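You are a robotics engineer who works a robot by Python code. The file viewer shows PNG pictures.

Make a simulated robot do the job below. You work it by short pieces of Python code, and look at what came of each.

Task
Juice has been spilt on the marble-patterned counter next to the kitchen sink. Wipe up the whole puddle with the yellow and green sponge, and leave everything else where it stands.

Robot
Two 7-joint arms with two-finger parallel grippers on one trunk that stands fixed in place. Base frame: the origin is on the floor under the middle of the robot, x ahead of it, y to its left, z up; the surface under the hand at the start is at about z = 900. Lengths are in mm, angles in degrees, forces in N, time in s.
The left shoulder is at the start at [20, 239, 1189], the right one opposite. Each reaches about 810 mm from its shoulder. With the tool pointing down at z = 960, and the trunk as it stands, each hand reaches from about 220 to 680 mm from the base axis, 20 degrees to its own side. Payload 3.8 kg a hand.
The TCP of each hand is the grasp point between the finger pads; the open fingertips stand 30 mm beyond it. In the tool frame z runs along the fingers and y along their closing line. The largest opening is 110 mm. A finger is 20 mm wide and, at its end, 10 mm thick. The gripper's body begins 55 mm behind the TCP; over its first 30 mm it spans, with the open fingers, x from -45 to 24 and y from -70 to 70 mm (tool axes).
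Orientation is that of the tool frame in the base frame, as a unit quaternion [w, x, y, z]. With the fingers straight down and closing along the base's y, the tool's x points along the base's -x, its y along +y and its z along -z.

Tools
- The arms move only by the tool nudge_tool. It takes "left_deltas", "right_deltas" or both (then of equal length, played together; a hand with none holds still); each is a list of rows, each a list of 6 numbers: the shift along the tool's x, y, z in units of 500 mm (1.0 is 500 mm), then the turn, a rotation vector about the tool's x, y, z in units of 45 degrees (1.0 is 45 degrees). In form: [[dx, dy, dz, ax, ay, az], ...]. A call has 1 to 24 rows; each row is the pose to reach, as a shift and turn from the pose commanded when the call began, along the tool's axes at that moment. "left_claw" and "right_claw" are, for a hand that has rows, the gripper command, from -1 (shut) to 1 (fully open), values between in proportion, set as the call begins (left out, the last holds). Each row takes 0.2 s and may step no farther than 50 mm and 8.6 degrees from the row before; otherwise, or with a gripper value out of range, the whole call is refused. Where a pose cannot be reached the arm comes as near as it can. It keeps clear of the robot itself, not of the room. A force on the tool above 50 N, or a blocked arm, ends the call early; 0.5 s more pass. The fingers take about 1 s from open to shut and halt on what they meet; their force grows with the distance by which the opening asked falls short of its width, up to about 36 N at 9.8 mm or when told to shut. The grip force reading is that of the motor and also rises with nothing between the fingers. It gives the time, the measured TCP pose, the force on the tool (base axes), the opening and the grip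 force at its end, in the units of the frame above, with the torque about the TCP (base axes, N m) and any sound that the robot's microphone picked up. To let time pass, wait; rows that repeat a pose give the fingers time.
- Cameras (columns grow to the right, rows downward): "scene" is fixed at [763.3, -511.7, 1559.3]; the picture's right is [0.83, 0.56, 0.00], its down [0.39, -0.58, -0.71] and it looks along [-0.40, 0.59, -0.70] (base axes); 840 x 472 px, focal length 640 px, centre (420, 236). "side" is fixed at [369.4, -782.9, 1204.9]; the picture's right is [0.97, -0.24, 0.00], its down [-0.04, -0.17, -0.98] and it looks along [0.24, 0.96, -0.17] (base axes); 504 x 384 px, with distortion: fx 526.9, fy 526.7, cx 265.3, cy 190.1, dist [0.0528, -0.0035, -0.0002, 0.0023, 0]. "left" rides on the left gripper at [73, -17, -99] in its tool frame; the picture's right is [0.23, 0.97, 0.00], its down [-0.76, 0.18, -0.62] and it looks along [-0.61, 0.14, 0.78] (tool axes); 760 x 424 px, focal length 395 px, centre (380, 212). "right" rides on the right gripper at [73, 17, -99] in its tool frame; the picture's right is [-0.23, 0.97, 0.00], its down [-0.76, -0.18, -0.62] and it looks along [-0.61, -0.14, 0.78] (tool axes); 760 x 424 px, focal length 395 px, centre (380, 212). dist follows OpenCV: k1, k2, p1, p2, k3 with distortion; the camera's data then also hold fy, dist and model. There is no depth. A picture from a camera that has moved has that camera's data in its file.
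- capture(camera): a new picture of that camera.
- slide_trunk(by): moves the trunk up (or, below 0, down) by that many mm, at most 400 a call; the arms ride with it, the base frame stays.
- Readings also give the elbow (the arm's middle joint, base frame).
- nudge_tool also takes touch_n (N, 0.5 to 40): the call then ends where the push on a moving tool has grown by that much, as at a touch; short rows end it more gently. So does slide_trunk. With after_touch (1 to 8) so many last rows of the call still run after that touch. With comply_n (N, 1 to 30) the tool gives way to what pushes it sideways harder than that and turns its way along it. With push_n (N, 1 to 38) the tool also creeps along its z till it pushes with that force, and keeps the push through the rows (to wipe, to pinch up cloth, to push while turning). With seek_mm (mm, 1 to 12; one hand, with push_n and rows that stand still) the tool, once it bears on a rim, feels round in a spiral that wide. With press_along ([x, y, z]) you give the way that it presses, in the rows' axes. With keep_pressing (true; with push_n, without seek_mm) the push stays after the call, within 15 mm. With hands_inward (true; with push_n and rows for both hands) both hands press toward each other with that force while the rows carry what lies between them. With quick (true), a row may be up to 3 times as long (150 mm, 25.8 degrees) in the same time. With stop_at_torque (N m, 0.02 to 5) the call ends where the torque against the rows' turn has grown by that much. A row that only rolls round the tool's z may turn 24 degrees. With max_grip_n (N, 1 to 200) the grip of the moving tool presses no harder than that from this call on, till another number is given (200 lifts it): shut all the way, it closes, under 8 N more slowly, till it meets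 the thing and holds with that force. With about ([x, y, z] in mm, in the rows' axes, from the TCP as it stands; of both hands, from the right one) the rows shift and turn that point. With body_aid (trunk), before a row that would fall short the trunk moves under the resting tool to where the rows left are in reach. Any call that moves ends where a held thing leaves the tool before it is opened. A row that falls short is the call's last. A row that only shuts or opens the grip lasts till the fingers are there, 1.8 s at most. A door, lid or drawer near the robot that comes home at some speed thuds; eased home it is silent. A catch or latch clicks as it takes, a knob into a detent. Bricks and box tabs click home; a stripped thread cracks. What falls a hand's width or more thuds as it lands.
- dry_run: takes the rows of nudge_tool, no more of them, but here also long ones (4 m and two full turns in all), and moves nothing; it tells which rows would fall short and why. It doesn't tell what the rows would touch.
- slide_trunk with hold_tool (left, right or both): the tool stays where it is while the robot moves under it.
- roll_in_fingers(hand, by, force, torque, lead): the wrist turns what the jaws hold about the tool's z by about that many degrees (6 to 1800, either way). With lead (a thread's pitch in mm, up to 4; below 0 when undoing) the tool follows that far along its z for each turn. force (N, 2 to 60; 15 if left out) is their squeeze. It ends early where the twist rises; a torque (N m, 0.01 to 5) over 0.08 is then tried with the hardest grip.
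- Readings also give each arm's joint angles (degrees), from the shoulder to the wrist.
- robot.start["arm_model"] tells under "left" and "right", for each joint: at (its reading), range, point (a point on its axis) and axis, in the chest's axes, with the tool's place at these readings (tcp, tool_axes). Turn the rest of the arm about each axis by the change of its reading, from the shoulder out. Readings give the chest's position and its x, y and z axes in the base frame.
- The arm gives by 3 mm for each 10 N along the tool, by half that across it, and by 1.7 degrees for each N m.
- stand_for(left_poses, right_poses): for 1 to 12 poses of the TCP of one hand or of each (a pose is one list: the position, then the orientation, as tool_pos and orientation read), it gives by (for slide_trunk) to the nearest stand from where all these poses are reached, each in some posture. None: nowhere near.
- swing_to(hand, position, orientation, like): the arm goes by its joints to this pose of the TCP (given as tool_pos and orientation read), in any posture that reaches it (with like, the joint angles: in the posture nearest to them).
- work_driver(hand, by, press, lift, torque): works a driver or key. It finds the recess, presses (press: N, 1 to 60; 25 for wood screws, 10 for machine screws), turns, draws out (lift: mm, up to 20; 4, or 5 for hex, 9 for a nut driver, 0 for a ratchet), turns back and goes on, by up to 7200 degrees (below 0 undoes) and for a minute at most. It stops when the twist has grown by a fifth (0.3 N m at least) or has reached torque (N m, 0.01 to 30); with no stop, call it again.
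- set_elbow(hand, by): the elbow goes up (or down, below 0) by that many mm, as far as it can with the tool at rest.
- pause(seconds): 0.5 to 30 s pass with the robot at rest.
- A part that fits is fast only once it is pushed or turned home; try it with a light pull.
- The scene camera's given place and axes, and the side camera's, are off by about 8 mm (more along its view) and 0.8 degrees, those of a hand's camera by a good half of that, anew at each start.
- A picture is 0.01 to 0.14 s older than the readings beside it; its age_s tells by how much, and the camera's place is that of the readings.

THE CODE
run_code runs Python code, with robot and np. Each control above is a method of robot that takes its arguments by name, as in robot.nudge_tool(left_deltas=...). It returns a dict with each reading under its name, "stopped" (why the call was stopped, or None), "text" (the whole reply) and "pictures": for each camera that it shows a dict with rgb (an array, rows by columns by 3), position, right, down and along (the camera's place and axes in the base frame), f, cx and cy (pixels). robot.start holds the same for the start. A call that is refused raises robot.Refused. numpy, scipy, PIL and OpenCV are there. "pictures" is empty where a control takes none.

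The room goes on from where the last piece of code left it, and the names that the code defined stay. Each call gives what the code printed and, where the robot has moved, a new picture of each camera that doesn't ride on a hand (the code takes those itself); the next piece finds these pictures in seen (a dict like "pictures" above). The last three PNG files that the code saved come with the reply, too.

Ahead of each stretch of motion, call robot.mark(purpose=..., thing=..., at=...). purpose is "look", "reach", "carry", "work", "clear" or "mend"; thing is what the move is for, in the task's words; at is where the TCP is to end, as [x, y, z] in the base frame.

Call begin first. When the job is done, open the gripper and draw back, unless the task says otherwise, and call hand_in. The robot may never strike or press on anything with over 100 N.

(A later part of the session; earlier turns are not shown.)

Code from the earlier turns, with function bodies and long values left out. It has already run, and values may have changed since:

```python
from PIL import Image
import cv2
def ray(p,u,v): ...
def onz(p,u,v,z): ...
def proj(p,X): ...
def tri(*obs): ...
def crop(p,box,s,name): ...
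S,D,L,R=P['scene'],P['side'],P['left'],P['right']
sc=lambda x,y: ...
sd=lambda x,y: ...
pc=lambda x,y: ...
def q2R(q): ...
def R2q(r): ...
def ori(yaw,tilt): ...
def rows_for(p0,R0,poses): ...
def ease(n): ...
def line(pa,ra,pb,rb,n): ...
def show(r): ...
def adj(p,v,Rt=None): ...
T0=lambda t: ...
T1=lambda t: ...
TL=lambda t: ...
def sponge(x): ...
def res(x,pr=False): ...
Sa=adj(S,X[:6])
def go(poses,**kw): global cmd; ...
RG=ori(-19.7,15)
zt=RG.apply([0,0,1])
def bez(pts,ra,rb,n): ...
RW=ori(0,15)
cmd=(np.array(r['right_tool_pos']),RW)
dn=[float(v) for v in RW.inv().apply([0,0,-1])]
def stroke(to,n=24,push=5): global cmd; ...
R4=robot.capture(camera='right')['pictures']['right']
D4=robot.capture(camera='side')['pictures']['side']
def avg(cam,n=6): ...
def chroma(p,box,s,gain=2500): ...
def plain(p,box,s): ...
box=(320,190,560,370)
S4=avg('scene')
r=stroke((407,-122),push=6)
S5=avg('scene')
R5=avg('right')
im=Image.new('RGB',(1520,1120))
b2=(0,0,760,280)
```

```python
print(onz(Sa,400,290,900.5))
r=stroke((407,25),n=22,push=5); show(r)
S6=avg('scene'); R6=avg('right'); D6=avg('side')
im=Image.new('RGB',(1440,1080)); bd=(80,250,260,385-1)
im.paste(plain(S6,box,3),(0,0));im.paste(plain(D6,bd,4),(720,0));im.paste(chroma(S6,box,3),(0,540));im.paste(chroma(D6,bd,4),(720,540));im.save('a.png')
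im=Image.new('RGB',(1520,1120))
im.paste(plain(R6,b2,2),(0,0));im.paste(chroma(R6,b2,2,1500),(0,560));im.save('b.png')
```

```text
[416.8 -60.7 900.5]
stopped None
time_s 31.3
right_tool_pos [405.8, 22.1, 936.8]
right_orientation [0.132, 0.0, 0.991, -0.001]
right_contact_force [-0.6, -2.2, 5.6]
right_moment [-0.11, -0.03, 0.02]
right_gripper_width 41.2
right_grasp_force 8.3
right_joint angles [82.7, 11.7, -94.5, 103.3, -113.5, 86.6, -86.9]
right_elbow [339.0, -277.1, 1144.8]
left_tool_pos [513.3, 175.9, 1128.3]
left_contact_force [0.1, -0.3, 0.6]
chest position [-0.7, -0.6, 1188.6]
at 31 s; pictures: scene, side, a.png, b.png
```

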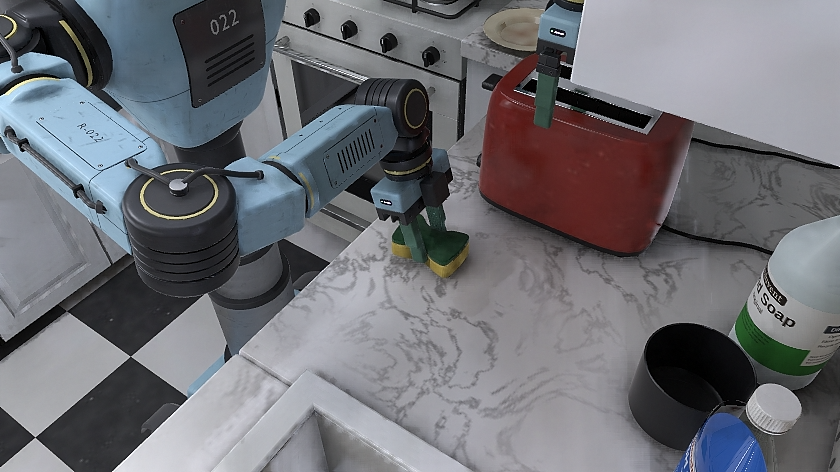

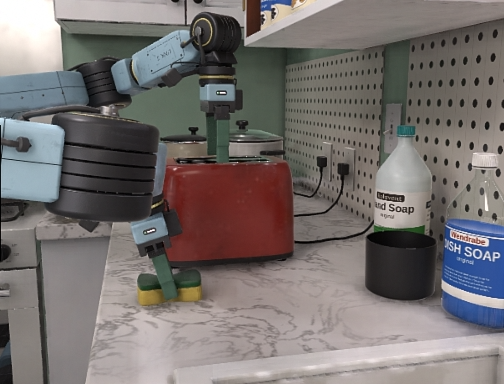

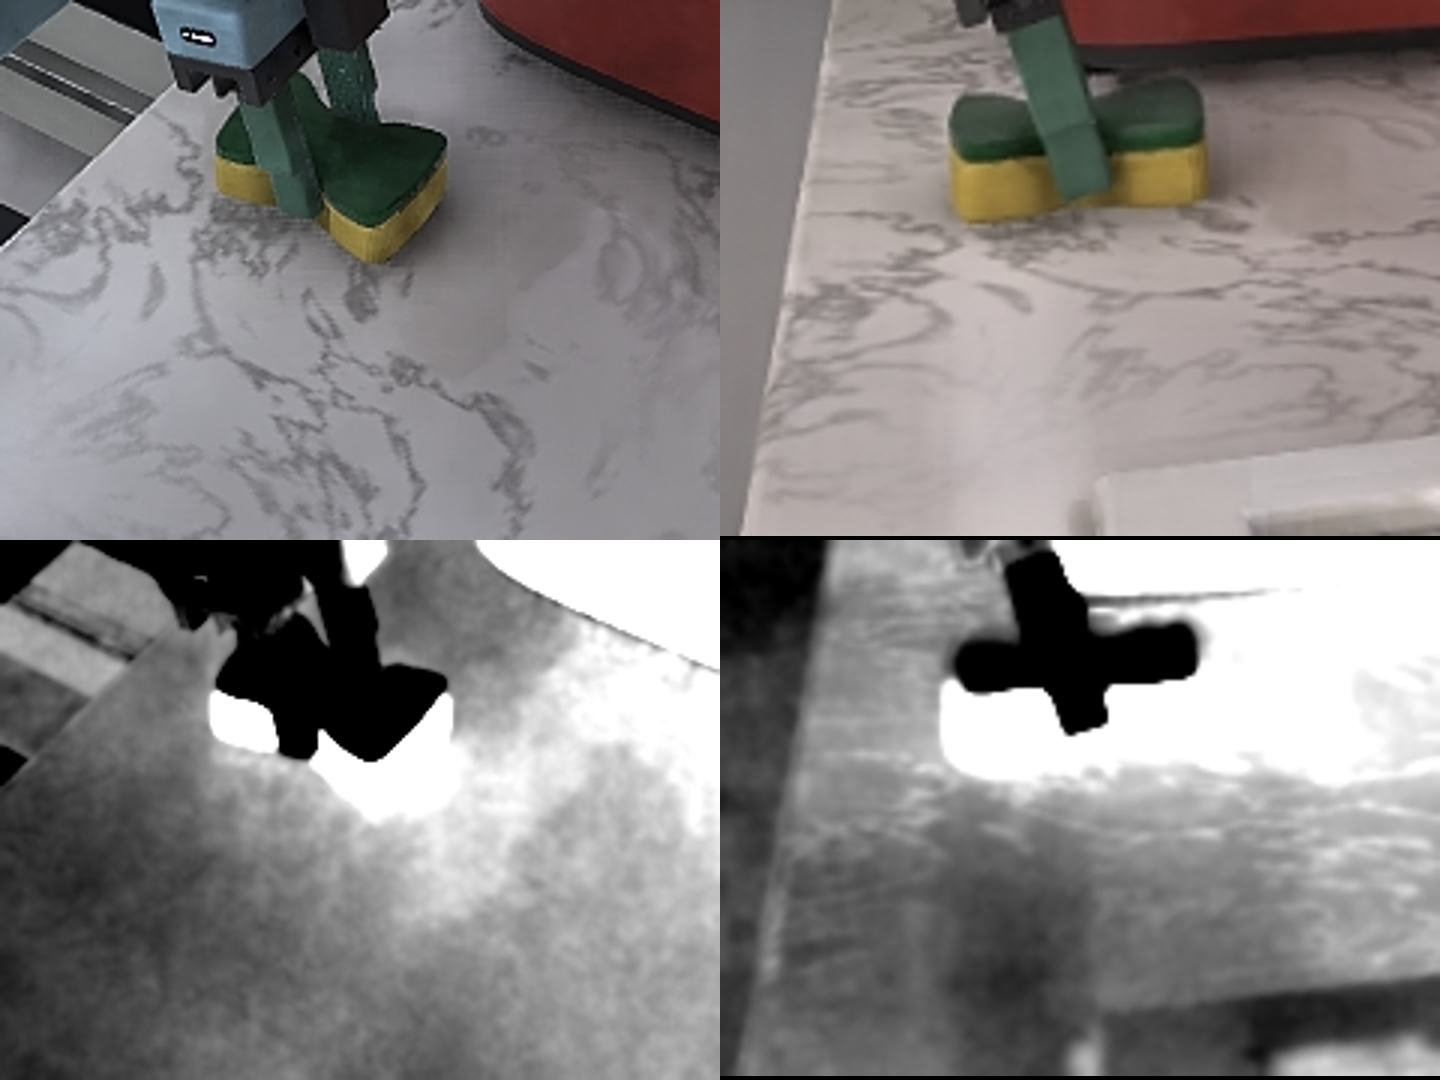

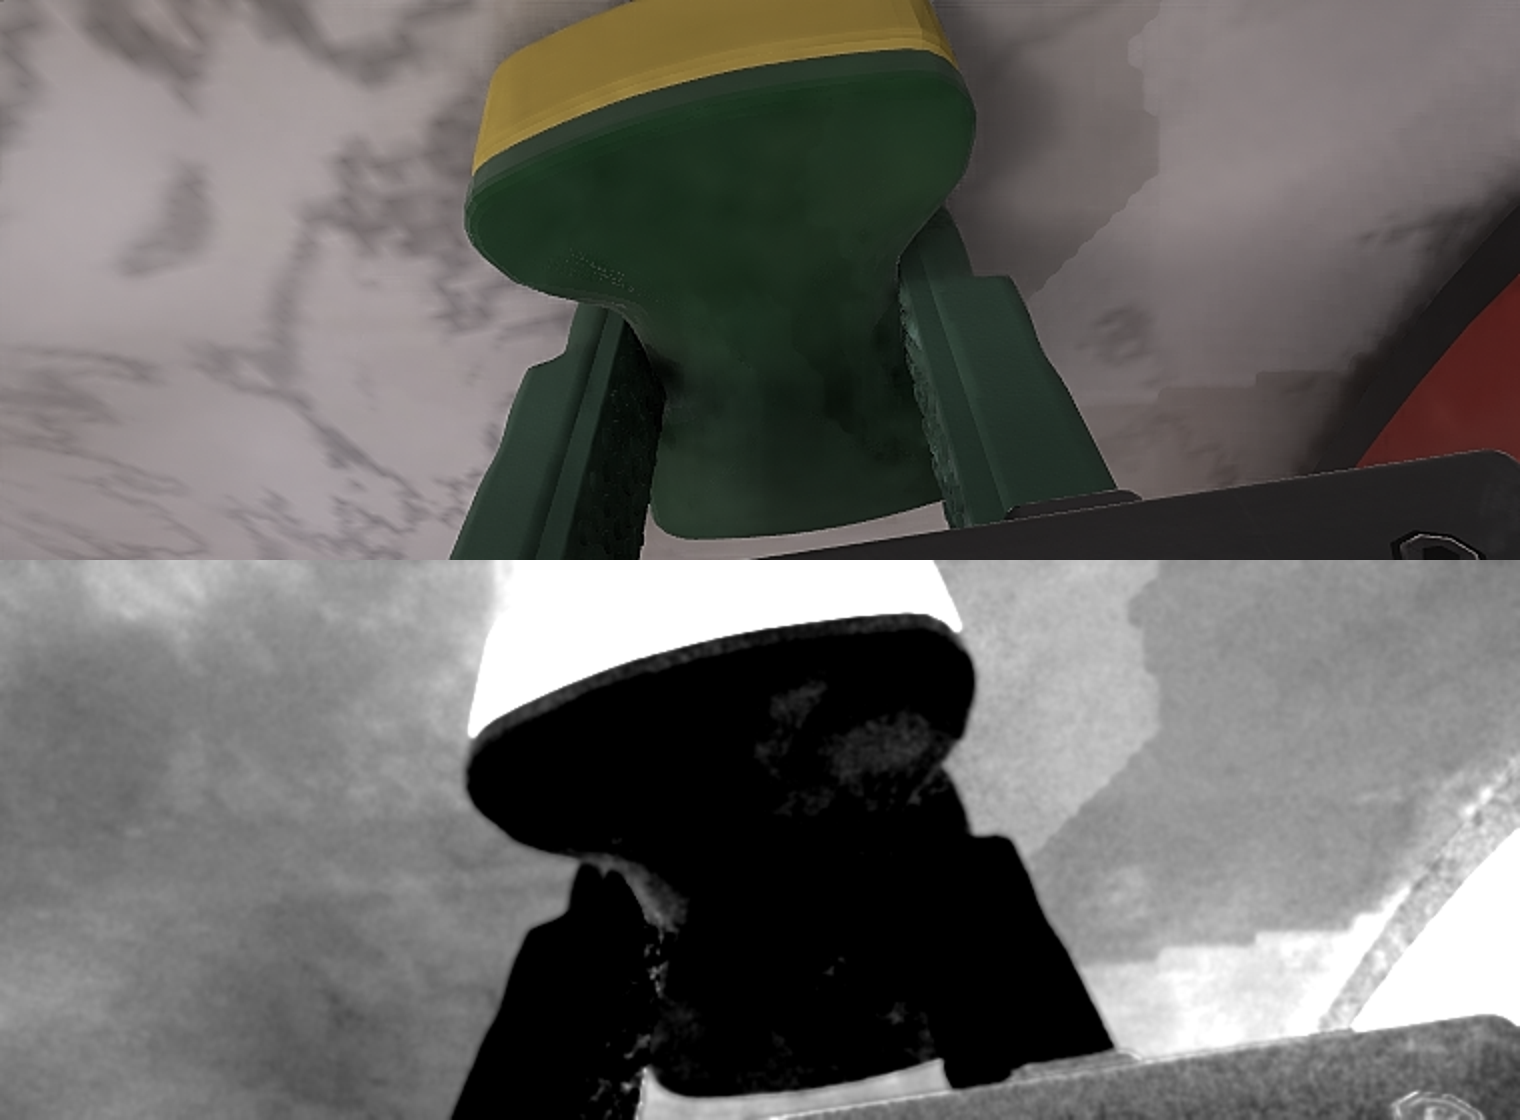

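```python
cmd=(np.array(r['right_tool_pos']),RW)
gp=np.array([634,-98,940.5])
path=bez([cmd[0],cmd[0]+[5,0,65],gp+[-15,5,65],gp],RW,RG,15)
robot.mark(purpose='carry',thing='yellow and green sponge',at=[float(v) for v in gp])
r=go(path); show(r)
S7=avg('scene'); D7=avg('side')
im=Image.new('RGB',(1440,1080))
im.paste(plain(S7,box,3),(0,0));im.paste(plain(D7,bd,4),(720,0));im.paste(chroma(S7,box,3),(0,540));im.paste(chroma(D7,bd,4,1500),(720,540));im.save('a.png')
plain(D7,(280,255,390,340),9).save('b.png')
```

```text
stopped None
time_s 34.5
right_tool_pos [634.1, -96.2, 940.4]
right_orientation [0.132, 0.168, 0.977, -0.021]
right_contact_force [-1.1, 0.7, 3.6]
right_moment [0.03, 0.02, 0.01]
right_gripper_width 41.2
right_grasp_force 6.9
right_joint angles [83.7, 6.9, -90.8, 46.8, -106.9, 76.9, -118.2]
right_elbow [341.4, -247.3, 1150.0]
left_tool_pos [513.2, 176.2, 1128.3]
left_contact_force [-0.4, -0.1, -0.8]
chest position [-0.8, -0.3, 1188.6]
at 35 s; pictures: scene, side, a.png, b.png
```

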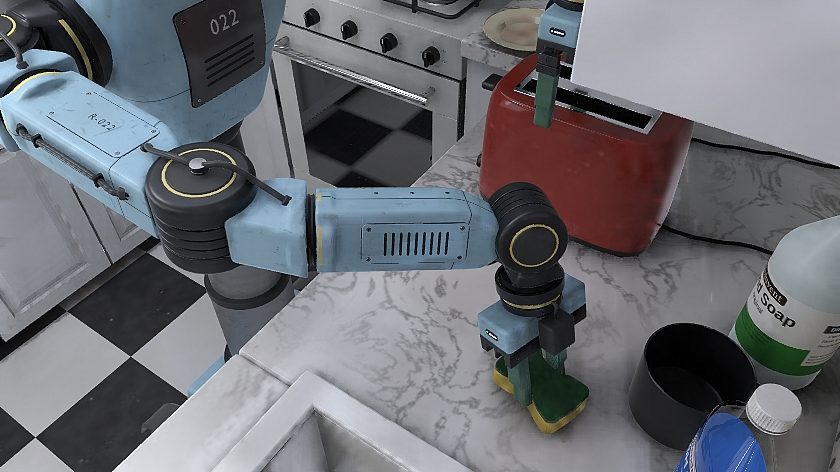

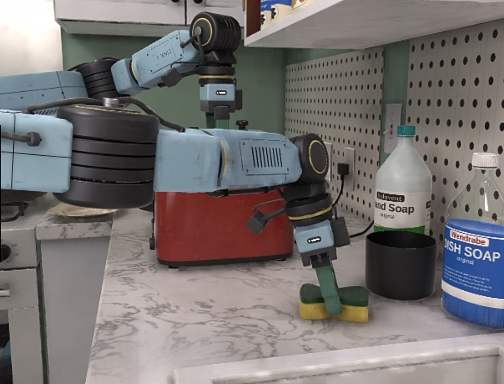

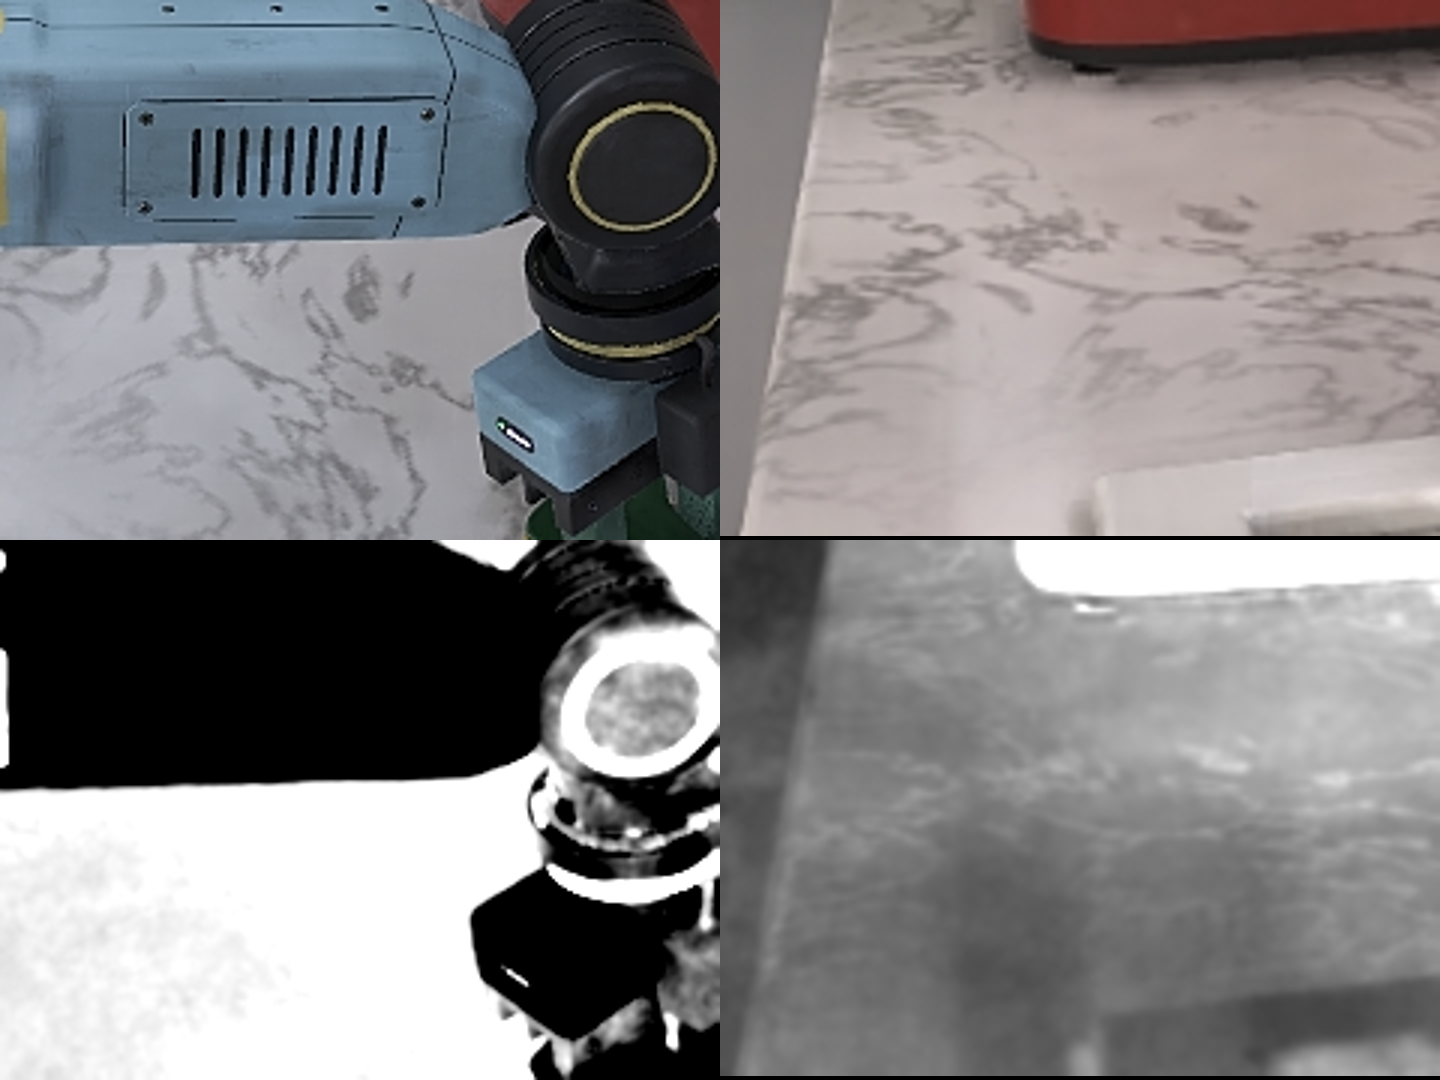

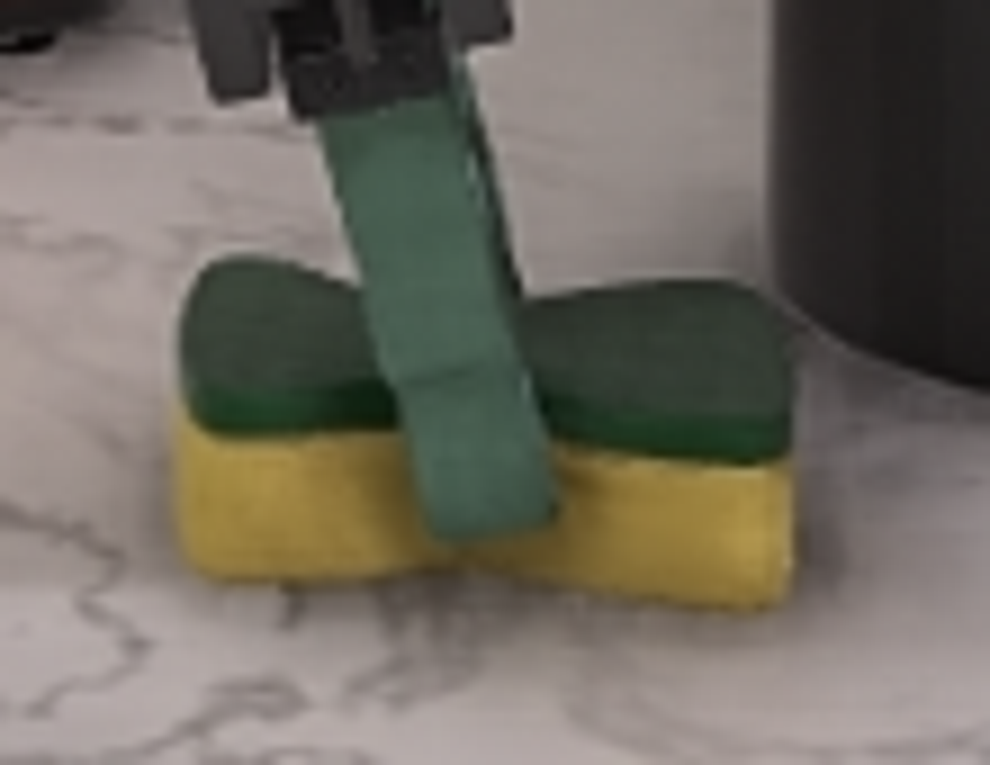

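```python
end=np.array([520,-190,1060.])
robot.mark(purpose='clear',thing='yellow and green sponge',at=[float(v) for v in end])
r=go([cmd],right_claw=1.0); print(r['stopped'],r['right_gripper_width'])
if r['right_gripper_width']>80:
    r=go(bez([cmd[0],cmd[0]-90*zt,end],RG,RG,9)); show(r)
S8=avg('scene'); D8=avg('side')
im=Image.new('RGB',(1440,1080))
im.paste(plain(S8,box,3),(0,0));im.paste(plain(D8,bd,4),(720,0));im.paste(plain(S,box,3),(0,540));im.paste(chroma(D8,bd,4,1500),(720,540));im.save('a.png')
```

```text
None 110.1
stopped None
time_s 37.7
right_tool_pos [520.1, -189.3, 1058.7]
right_orientation [0.131, 0.167, 0.977, -0.019]
right_contact_force [-0.4, -0.6, -0.3]
right_moment [-0.02, -0.01, 0.01]
right_gripper_width 110.1
right_grasp_force 0.1
right_joint angles [94.2, 37.3, -86.5, 95.8, -101.0, 92.1, -102.8]
right_elbow [291.6, -411.7, 1210.1]
left_tool_pos [513.6, 176.2, 1128.1]
left_contact_force [-0.1, -0.2, -0.4]
chest position [-0.4, -0.3, 1188.6]
at 38 s; pictures: scene, side, a.png
```

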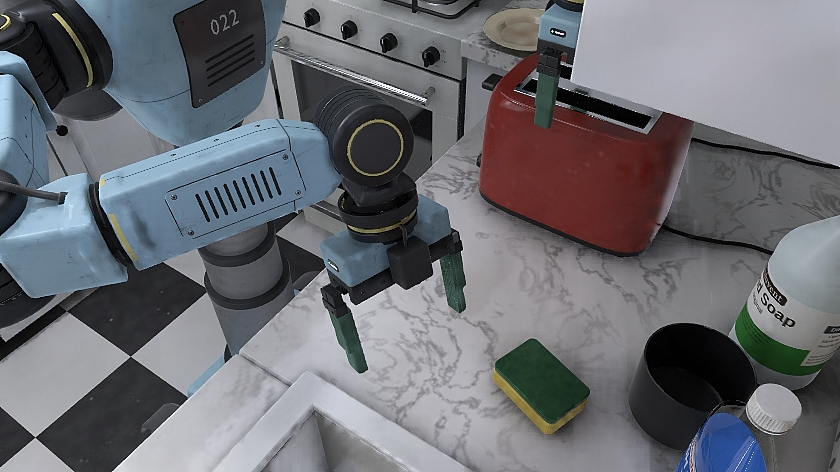

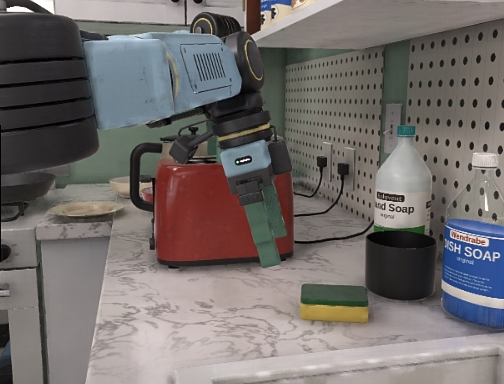

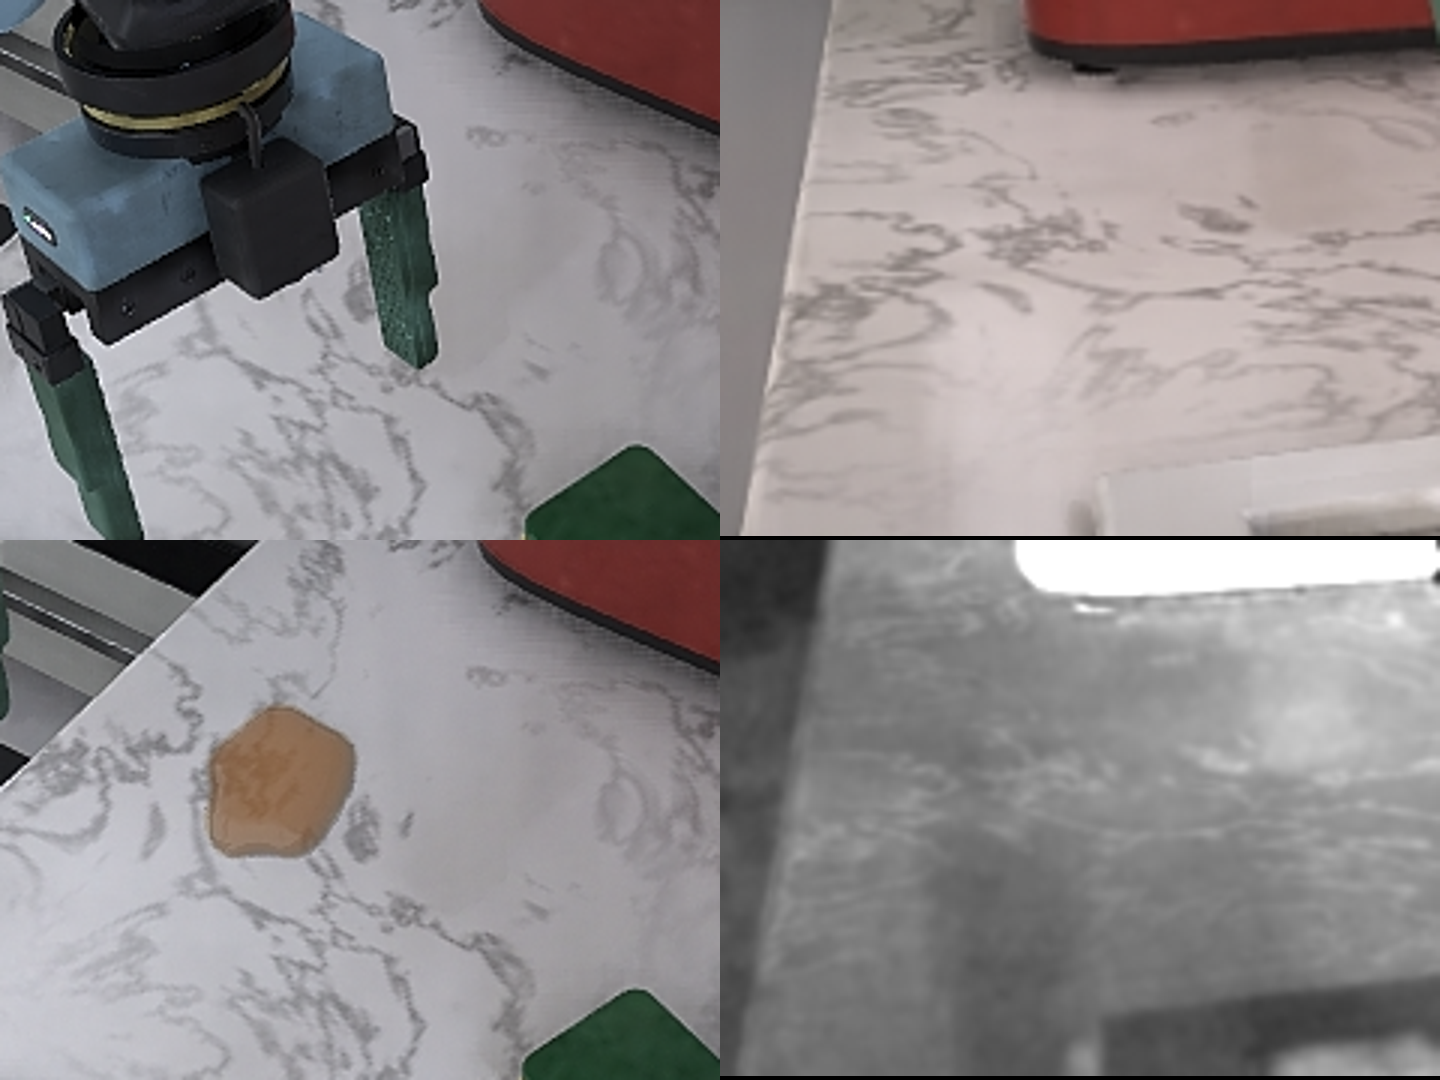

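Request:
hand_in()

```text
Handed in.
```

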